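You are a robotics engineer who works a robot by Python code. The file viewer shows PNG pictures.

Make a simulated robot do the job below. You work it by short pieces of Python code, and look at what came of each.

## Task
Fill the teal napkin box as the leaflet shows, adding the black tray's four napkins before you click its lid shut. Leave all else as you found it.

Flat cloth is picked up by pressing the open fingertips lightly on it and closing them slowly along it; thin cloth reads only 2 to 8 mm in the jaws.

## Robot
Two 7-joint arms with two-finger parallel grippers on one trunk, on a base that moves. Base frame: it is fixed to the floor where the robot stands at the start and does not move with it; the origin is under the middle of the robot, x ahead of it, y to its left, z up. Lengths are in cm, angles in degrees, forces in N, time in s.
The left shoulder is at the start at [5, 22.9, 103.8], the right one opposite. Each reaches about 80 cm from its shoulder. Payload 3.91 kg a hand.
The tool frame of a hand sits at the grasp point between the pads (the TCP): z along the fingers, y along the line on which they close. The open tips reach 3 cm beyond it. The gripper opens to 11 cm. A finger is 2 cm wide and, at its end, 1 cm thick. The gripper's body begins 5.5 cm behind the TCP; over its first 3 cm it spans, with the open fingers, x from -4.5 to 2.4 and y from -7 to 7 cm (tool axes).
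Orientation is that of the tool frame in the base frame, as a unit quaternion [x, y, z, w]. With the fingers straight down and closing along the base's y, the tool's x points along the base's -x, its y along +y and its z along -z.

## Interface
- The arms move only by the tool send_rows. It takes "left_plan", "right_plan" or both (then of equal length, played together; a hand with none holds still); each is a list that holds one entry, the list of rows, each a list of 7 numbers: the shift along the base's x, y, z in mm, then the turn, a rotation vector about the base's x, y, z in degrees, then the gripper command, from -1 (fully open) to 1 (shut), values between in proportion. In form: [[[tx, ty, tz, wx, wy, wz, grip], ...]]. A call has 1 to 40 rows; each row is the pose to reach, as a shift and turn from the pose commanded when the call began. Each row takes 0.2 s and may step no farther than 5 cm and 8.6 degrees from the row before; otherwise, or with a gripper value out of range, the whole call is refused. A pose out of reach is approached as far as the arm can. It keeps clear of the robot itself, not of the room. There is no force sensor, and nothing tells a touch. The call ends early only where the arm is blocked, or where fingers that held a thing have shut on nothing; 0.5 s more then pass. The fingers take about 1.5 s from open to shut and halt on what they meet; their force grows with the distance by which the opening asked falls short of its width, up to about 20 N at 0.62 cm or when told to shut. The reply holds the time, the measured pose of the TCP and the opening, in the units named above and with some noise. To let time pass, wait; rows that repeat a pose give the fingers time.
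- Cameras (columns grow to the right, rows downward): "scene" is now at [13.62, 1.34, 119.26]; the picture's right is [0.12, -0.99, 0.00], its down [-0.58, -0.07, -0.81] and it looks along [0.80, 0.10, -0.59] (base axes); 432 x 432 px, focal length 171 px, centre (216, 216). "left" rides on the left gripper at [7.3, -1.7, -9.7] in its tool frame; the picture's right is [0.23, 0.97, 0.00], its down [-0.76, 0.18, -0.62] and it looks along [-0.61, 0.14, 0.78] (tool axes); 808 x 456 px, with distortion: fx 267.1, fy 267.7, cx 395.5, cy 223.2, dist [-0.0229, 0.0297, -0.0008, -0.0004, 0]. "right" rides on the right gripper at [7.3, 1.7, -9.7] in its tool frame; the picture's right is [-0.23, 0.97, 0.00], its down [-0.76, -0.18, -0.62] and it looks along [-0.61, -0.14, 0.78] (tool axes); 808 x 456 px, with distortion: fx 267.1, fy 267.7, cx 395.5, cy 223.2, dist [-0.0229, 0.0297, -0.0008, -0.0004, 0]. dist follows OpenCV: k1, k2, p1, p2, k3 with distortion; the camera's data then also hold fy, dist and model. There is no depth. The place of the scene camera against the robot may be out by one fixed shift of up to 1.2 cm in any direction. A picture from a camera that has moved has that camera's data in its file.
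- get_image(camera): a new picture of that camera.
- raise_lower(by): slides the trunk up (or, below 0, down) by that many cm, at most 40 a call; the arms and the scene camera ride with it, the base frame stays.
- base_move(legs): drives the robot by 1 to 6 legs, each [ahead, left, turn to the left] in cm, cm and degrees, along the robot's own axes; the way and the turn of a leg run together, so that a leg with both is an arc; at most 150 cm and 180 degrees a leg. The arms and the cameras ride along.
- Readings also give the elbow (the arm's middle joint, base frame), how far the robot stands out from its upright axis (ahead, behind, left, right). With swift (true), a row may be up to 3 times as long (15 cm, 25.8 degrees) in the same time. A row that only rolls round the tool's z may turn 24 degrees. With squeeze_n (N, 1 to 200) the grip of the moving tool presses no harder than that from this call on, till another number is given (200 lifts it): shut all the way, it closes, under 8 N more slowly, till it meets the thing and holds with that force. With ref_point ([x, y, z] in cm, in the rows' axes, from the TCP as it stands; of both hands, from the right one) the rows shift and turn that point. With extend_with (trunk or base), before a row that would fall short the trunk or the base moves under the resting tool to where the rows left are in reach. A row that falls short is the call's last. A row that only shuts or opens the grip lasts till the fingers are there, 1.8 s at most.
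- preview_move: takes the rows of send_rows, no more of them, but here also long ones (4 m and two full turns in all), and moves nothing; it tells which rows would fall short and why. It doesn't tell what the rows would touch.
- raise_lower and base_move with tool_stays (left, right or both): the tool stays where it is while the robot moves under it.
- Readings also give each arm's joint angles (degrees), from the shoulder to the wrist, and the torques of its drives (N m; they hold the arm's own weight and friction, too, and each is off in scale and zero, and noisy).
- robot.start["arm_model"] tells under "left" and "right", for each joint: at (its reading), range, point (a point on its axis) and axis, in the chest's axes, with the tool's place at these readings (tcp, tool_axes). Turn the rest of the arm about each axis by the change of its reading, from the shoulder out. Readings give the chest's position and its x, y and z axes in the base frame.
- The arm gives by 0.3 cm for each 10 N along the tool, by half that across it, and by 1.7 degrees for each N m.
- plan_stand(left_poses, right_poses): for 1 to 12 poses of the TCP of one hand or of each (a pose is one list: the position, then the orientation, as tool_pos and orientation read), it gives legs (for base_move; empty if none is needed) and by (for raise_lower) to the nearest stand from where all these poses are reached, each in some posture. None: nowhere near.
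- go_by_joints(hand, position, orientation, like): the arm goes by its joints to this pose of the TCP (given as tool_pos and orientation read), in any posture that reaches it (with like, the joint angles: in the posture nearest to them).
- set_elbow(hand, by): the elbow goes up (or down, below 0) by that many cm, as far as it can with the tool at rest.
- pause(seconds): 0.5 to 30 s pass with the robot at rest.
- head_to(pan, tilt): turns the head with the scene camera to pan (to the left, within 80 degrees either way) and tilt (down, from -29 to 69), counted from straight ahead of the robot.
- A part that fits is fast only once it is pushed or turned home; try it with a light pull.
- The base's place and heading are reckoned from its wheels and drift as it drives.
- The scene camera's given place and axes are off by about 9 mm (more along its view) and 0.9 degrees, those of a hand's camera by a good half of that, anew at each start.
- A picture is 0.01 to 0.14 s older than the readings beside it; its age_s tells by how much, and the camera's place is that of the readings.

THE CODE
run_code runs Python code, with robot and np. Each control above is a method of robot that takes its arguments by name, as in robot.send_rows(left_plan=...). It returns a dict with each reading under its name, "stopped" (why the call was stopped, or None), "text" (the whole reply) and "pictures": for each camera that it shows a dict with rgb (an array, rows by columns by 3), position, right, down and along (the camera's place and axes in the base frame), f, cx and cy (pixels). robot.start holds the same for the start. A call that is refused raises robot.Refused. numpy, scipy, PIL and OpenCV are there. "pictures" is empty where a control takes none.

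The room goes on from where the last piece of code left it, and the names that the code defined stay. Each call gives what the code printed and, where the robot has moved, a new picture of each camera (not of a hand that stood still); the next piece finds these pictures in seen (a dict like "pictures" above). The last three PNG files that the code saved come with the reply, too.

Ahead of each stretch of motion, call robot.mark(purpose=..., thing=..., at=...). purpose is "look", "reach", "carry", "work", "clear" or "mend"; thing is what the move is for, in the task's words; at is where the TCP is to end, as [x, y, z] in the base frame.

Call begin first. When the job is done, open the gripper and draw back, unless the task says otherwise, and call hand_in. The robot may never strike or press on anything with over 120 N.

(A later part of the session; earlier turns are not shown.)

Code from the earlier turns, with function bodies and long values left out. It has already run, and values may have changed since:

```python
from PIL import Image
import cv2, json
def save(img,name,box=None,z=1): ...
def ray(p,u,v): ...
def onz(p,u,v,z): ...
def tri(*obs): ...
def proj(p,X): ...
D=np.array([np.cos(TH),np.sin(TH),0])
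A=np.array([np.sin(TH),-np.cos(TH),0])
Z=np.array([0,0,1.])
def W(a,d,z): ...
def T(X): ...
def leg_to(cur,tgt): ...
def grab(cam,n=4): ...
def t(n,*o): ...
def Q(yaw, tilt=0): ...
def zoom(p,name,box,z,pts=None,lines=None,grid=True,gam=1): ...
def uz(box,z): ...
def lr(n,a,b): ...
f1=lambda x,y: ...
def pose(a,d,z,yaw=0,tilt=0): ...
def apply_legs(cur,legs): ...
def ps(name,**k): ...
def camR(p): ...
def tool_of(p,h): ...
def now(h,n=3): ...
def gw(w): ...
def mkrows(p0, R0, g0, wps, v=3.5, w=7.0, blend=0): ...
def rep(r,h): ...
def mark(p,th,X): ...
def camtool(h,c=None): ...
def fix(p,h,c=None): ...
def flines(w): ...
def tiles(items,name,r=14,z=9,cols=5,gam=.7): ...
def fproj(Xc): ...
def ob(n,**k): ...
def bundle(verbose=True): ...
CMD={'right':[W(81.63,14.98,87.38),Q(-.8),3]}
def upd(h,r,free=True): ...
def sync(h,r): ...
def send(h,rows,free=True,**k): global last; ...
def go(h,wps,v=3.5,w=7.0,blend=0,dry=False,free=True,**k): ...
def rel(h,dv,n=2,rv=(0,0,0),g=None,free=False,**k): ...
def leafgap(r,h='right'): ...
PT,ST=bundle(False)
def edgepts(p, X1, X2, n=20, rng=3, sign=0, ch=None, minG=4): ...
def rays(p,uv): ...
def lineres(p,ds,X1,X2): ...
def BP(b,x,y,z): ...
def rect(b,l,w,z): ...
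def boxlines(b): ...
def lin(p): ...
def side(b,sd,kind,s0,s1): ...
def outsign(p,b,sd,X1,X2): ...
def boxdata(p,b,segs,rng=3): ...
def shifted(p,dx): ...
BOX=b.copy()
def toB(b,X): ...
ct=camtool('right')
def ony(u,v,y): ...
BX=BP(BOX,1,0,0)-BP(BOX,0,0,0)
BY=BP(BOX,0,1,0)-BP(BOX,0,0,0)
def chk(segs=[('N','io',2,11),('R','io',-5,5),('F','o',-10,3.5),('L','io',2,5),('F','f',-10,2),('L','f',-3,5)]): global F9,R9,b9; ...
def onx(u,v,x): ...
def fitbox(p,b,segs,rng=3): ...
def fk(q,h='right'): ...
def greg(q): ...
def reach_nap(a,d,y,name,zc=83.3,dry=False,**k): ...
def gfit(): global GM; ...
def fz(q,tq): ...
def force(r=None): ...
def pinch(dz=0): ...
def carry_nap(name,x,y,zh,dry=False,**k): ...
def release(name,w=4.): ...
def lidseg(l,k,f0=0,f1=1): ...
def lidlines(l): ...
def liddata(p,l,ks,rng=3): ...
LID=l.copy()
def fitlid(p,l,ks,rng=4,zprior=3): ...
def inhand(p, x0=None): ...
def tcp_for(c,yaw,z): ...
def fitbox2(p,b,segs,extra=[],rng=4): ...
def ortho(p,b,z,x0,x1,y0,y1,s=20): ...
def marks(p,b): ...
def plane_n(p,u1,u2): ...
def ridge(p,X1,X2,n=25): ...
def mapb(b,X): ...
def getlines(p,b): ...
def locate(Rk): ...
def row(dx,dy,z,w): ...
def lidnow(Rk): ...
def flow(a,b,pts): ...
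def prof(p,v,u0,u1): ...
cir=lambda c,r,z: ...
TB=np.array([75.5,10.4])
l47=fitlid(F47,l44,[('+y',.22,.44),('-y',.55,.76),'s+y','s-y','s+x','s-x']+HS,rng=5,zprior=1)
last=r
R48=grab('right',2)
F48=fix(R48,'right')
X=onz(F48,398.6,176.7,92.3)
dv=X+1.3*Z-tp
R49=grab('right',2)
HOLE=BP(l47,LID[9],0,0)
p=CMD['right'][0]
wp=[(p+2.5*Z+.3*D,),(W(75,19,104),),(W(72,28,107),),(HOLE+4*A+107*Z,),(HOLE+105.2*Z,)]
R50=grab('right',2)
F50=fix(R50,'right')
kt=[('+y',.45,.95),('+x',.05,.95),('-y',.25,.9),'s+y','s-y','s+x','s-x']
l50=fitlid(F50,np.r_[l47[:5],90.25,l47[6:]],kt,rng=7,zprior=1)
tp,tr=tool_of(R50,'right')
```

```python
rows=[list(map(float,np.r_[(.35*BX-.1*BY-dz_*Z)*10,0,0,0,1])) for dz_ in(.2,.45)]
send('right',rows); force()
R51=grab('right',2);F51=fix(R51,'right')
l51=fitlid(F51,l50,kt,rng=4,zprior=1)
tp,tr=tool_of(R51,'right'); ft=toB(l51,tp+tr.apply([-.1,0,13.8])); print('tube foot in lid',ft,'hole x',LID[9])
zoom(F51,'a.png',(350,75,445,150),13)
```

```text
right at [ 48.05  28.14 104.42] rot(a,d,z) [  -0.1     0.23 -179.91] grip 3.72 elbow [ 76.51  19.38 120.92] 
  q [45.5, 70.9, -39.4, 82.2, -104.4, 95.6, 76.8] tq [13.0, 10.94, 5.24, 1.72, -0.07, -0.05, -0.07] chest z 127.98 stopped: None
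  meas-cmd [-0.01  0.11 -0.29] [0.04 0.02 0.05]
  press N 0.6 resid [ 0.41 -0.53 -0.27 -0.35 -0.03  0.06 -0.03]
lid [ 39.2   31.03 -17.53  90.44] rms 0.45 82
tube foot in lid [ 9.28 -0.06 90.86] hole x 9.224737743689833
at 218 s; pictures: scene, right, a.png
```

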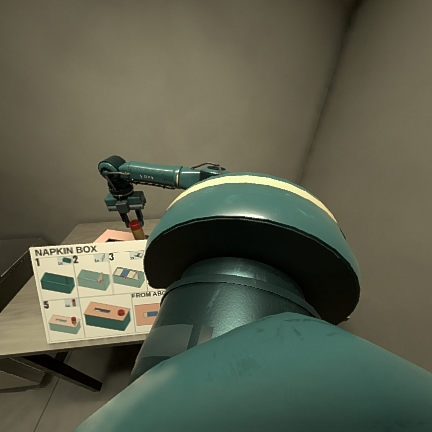

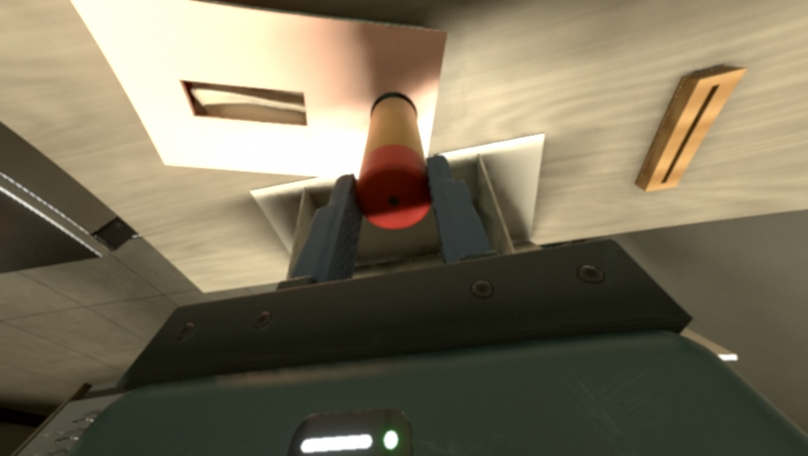

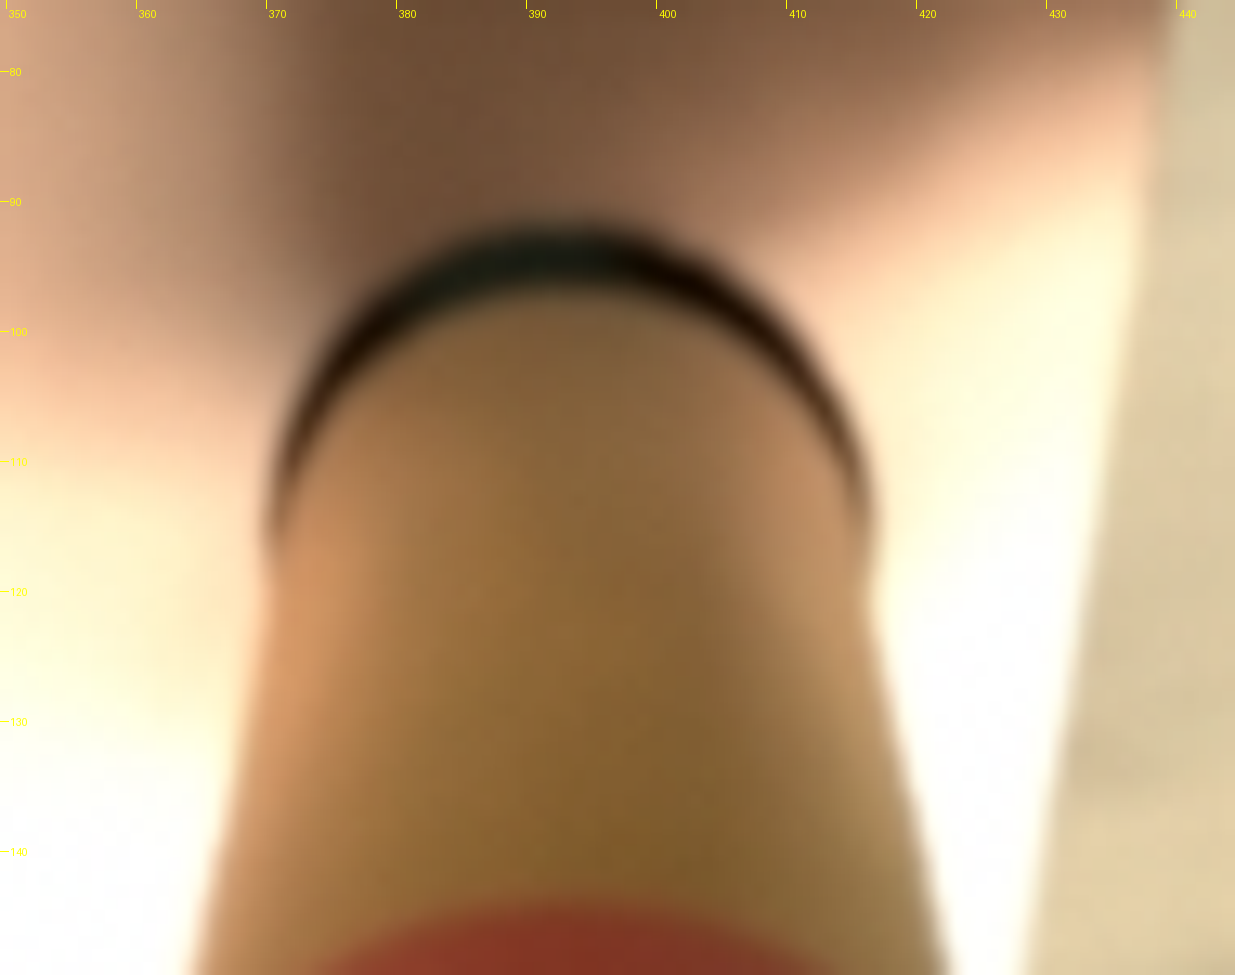

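```python
rows=[list(map(float,np.r_[(.15*D-.04*A-dz_*Z)*10,0,0,0,1])) for dz_ in(.1,.5,1.,1.4)]
send('right',rows,free=False); force()
R52=grab('right',2);F52=fix(R52,'right')
l52=fitlid(F52,l50,kt,rng=5,zprior=1)
tp,tr=tool_of(R52,'right'); ft=toB(l52,tp+tr.apply([-.1,0,13.8])); print('tube foot in lid',ft,'hole x',LID[9])
zoom(F52,'a.png',(350,75,445,150),10)
```

```text
right at [ 48.04  28.15 103.12] rot(a,d,z) [  -0.1     0.23 -179.91] grip 3.72 elbow [ 76.77  19.27 120.73] 
  q [44.0, 70.7, -39.8, 81.7, -104.6, 93.6, 76.6] tq [12.65, 11.08, 5.35, 1.86, -0.07, -0.09, -0.06] chest z 127.98 stopped: None
  meas-cmd [ 0.02 -0.05 -0.13] [0.03 0.01 0.04]
  press N 0.4 resid [ 0.15 -0.68 -0.14 -0.2  -0.03  0.02 -0.02]
lid [ 39.14  30.95 -17.77  90.27] rms 0.94 79
tube foot in lid [ 9.34  0.06 89.3 ] hole x 9.224737743689833
at 219 s; pictures: scene, right, a.png
```

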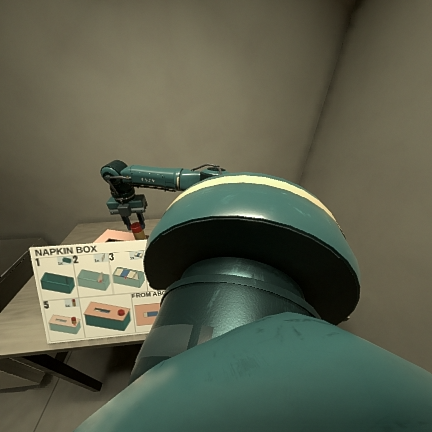

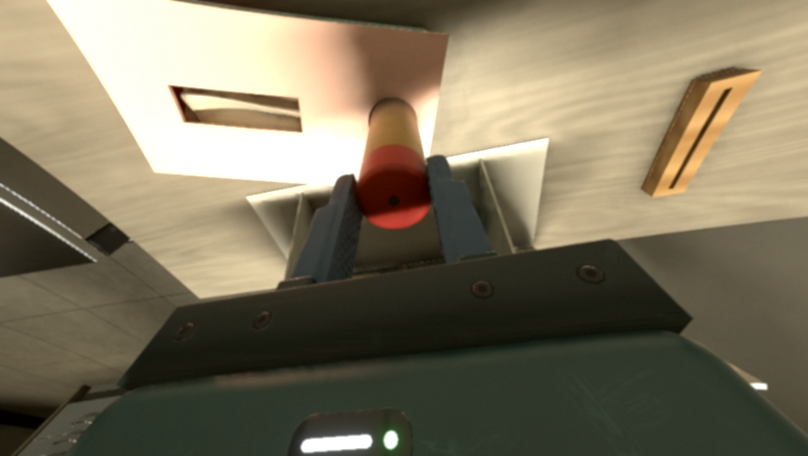

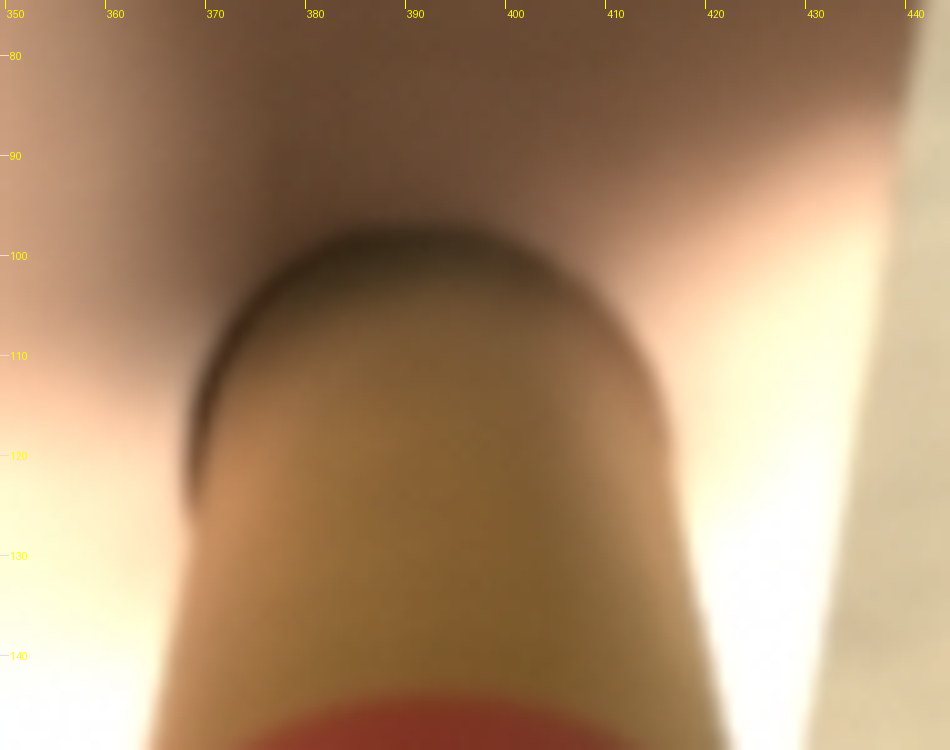

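```python
rows=[list(map(float,np.r_[(-.08*BX-dz_*Z)*10,0,0,0,1])) for dz_ in(.6,1.8,3.1,4.4,5.7,6.9,7.8)]
send('right',rows,free=False); force(); leafgap(last)
R53=grab('right',2);F53=fix(R53,'right')
kt2=[('+y',.45,.95),('+x',.05,.4),('-y',.45,.9),'s+y','s-y','s+x']
l53=fitlid(F53,l52,kt2,rng=5,zprior=1)
tp,tr=tool_of(R53,'right'); ft=toB(l53,tp+tr.apply([-.1,0,13.8])); print('tube foot in lid',ft,'hole x',LID[9])
```

```text
right at [47.99 28.23 95.42] rot(a,d,z) [   0.07    0.17 -179.91] grip 3.72 elbow [ 76.19  18.65 118.69] 
  q [38.0, 66.9, -42.5, 76.4, -107.2, 83.8, 74.7] tq [12.64, 12.8, 5.13, 2.32, -0.1, -0.13, -0.01] chest z 127.98 stopped: None
  meas-cmd [ 0.05  0.01 -0.03] [-0.01 -0.09  0.04]
  press N 0.2 resid [ 0.01  0.07 -0.14  0.15 -0.06 -0.02  0.03]
shoulder [ 76.69 -10.87 127.98] reach 50.3 axis gaps upper/fore 17.0 13.0
lid [ 39.21  30.88 -17.84  90.29] rms 0.31 66
tube foot in lid [ 9.23  0.18 81.61] hole x 9.224737743689833
at 221 s; pictures: scene, right
```

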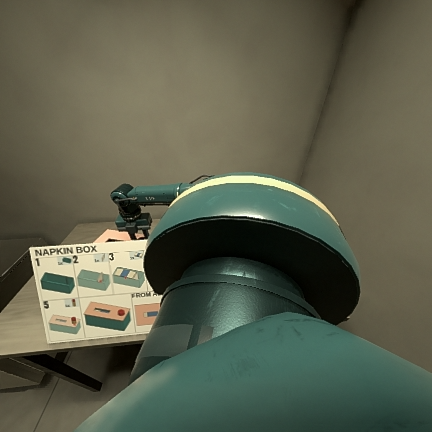

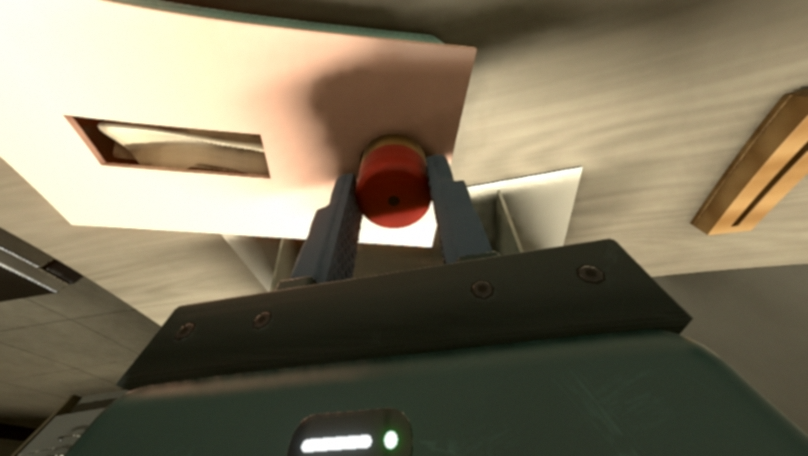

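```python
mark('work','red-capped tube',CMD['right'][0]-1.6*Z)
rows=[list(map(float,np.r_[(-.13*BY-dz_*Z)*10,0,0,0,1])) for dz_ in(.2,.55,.9,1.25,1.6)]
send('right',rows,free=False); force()
R54=grab('right',2);F54=fix(R54,'right')
l54=fitlid(F54,l53,kt2,rng=5,zprior=1)
tp,tr=tool_of(R54,'right'); ft=toB(l54,tp+tr.apply([-.1,0,13.8])); print('tube foot in lid',ft,'below lid top',l54[5]-ft[2],flow(R49,R54,[(393.5,200.5)]))
```

```text
right at [47.87 28.08 94.  ] rot(a,d,z) [  -0.03    0.4  -179.91] grip 3.72 elbow [ 75.85  18.32 117.8 ] 
  q [37.1, 65.8, -43.0, 75.5, -108.0, 82.1, 74.8] tq [12.01, 11.99, 4.53, 2.51, 0.01, -0.26, 0.01] chest z 127.98 stopped: None
  meas-cmd [-0.03 -0.02  0.15] [ 0.14 -0.03  0.04]
  press N 2.1 resid [-0.6  -0.71 -0.77  0.31  0.05 -0.15  0.05]
lid [ 39.04  30.83 -18.25  90.32] rms 0.21 66
tube foot in lid [ 9.2   0.07 80.21] below lid top 10.112175183917259 [[-33.88   0.94]]
at 222 s; pictures: scene, right
```

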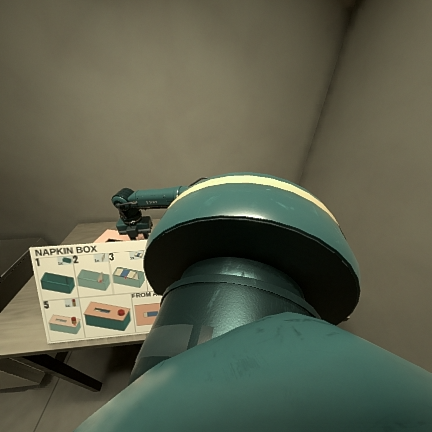

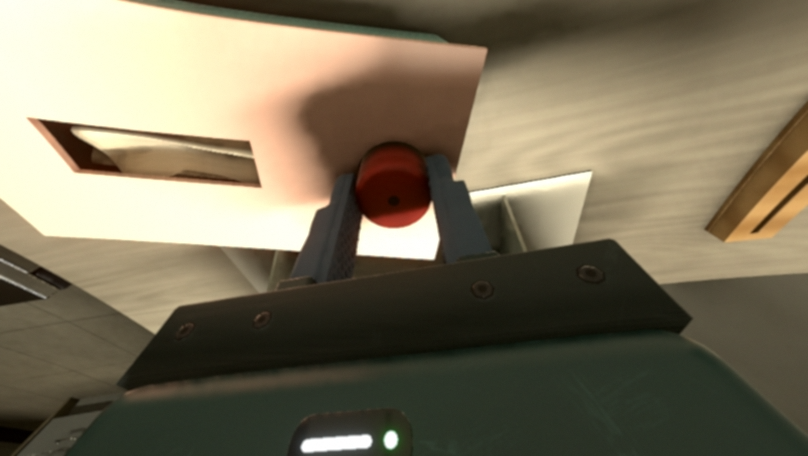

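```python
rel('right',-.45*Z,n=2); force()
R55=grab('right',2); print(flow(R54,R55,[(591,171),(706,229),(487,48),(261,188)]))
Image.fromarray(np.hstack([cv2.resize((255*(q['rgb'][120:250,320:480]/255.)**.7).astype(np.uint8),None,fx=4,fy=4,interpolation=cv2.INTER_CUBIC) for q in(R54,R55)])).save('a.png')
```

```text
right at [47.85 28.08 93.98] rot(a,d,z) [  -0.1     0.23 -179.91] grip 3.73 elbow [ 75.91  18.37 117.64] 
  q [37.1, 65.7, -43.1, 75.2, -108.0, 82.0, 74.6] tq [8.06, 8.66, 2.79, 1.29, -0.01, -0.33, -0.07] chest z 127.9 stopped: None
  meas-cmd [-0.05 -0.01  0.58] [0.03 0.01 0.04]
  press N 10.5 resid [-4.01 -3.78 -2.81 -1.13  0.03 -0.22 -0.03]
[[ 0.7   0.23]
 [ 1.12  0.4 ]
 [ 0.83 -0.03]
 [ 0.28  0.03]]
at 223 s; pictures: scene, a.png
```

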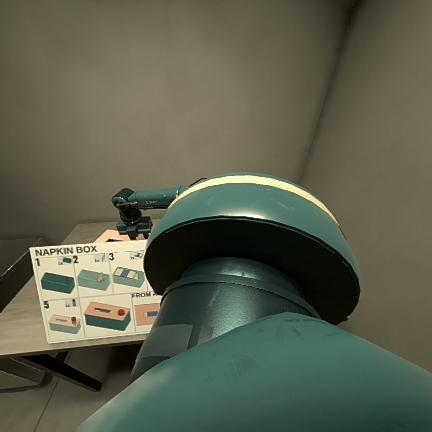

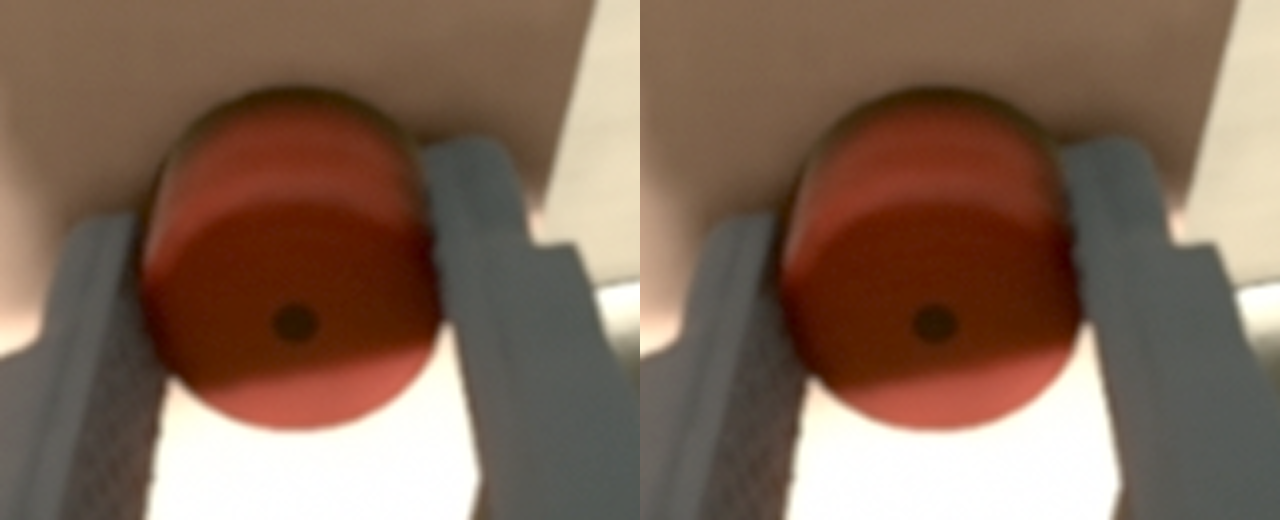

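```python
p=CMD['right'][0]; z0=p[2]; end=W(56,34,113)
mark('clear','red-capped tube',end)
e=toB(BOX,end)-toB(BOX,p)
rows=[row(0,0,94,0),row(0,0,94,5.5),row(0,0,95,6.5),row(0,0,97.5,8)]+[row(e[0]*f,e[1]*f,97.5+15.5*g_,w_) for f,g_,w_ in((.1,.2,9.5),(.3,.4,11),(.5,.6,11),(.72,.78,11),(.9,.92,11),(1,1,11))]
send('right',rows); force(); leafgap(last)
R56=grab('right');F56=fix(R56,'right')
zoom(F56,'a.png',(120,60,440,260),4.5,gam=.75)
zoom(F56,'b.png',(0,0,808,300),1.9,gam=.75,pts=[PT[n] for n in('lbase','hold','hold2')])
```

```text
right at [ 55.91  33.97 113.14] rot(a,d,z) [  -0.37   -0.43 -179.9 ] grip 10.92 elbow [ 81.48  19.86 126.03] 
  q [47.0, 83.6, -34.0, 79.0, -96.7, 102.0, 64.8] tq [10.5, 11.94, 5.45, 1.21, -0.12, 0.02, -0.01] chest z 127.91 stopped: None
  meas-cmd [-0.09 -0.03  0.14] [-0.4   0.18  0.04]
  press N -0.3 resid [ 0.92 -0.85  0.01 -0.19 -0.09  0.13  0.03]
shoulder [ 76.88 -10.89 127.91] reach 49.8 axis gaps upper/fore 25.4 24.9
at 226 s; pictures: scene, right, a.png, b.png
```

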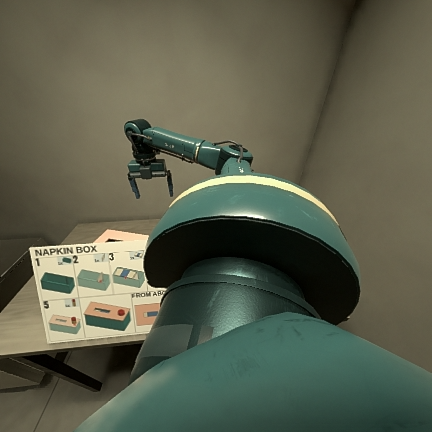

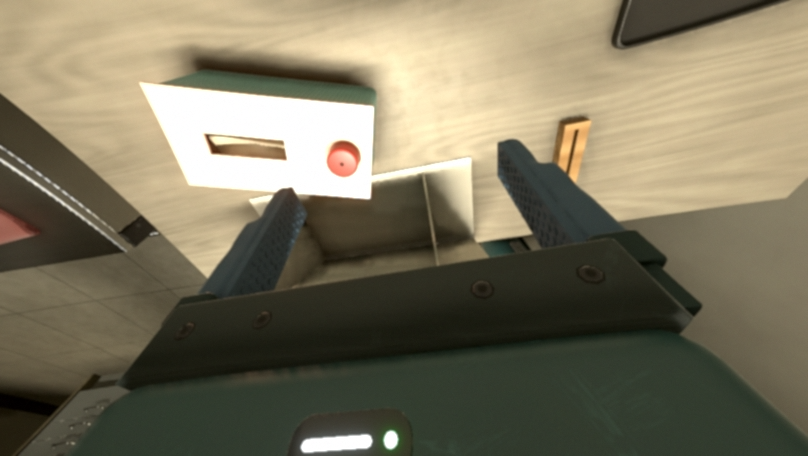

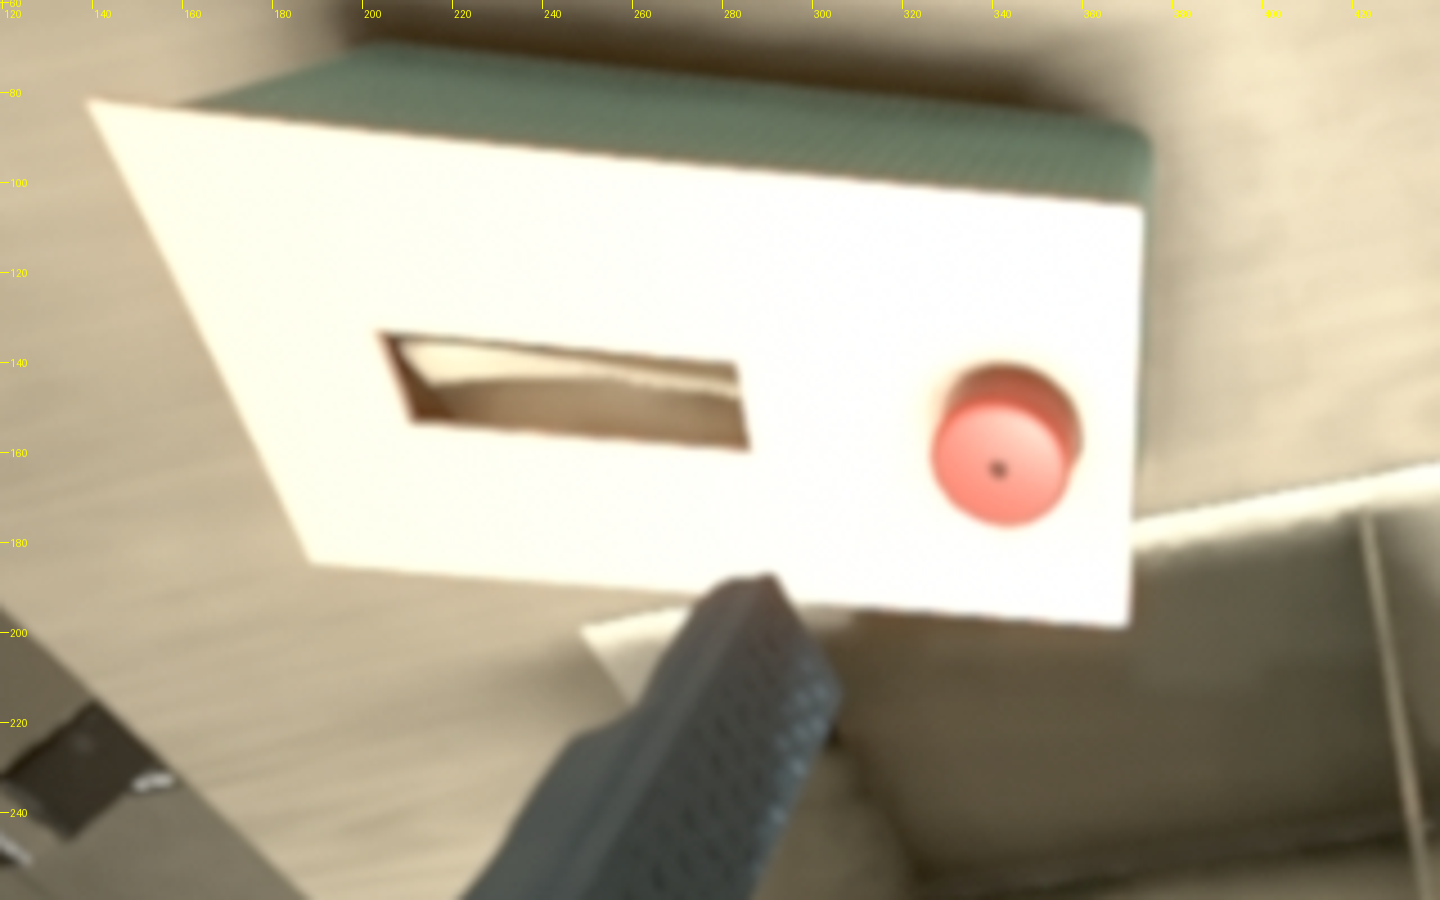

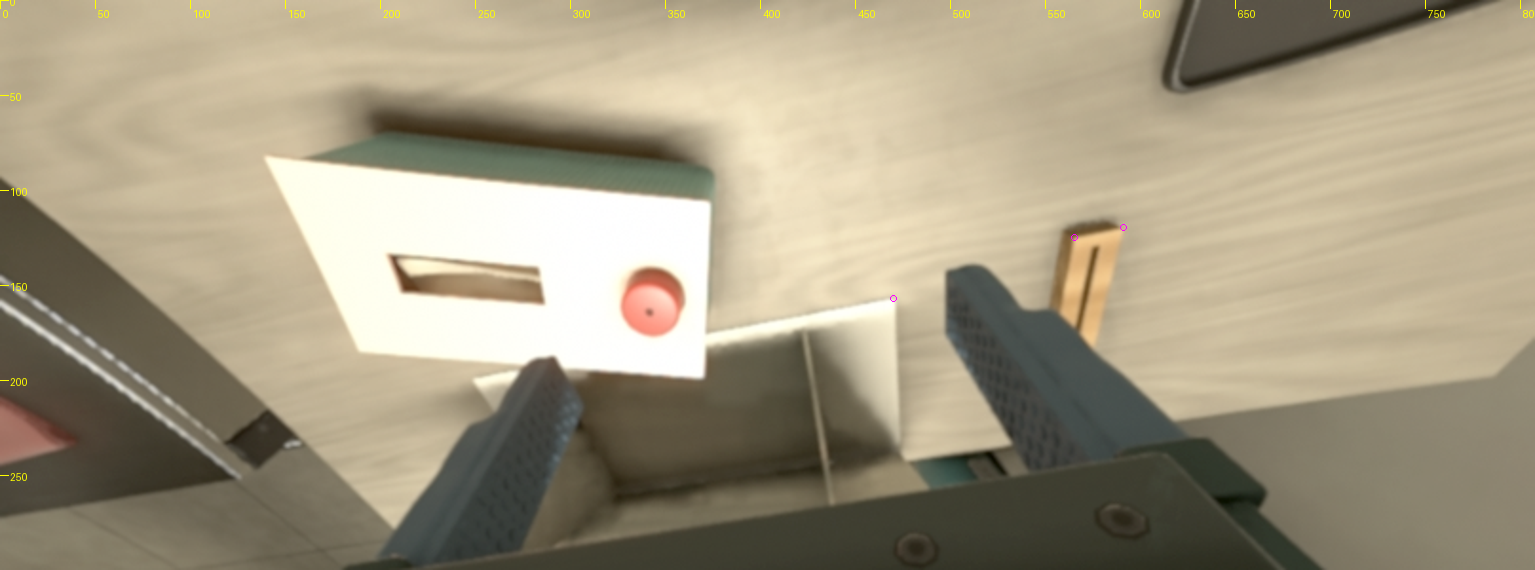

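Request:
hand_in()

```text
Handed in.
```

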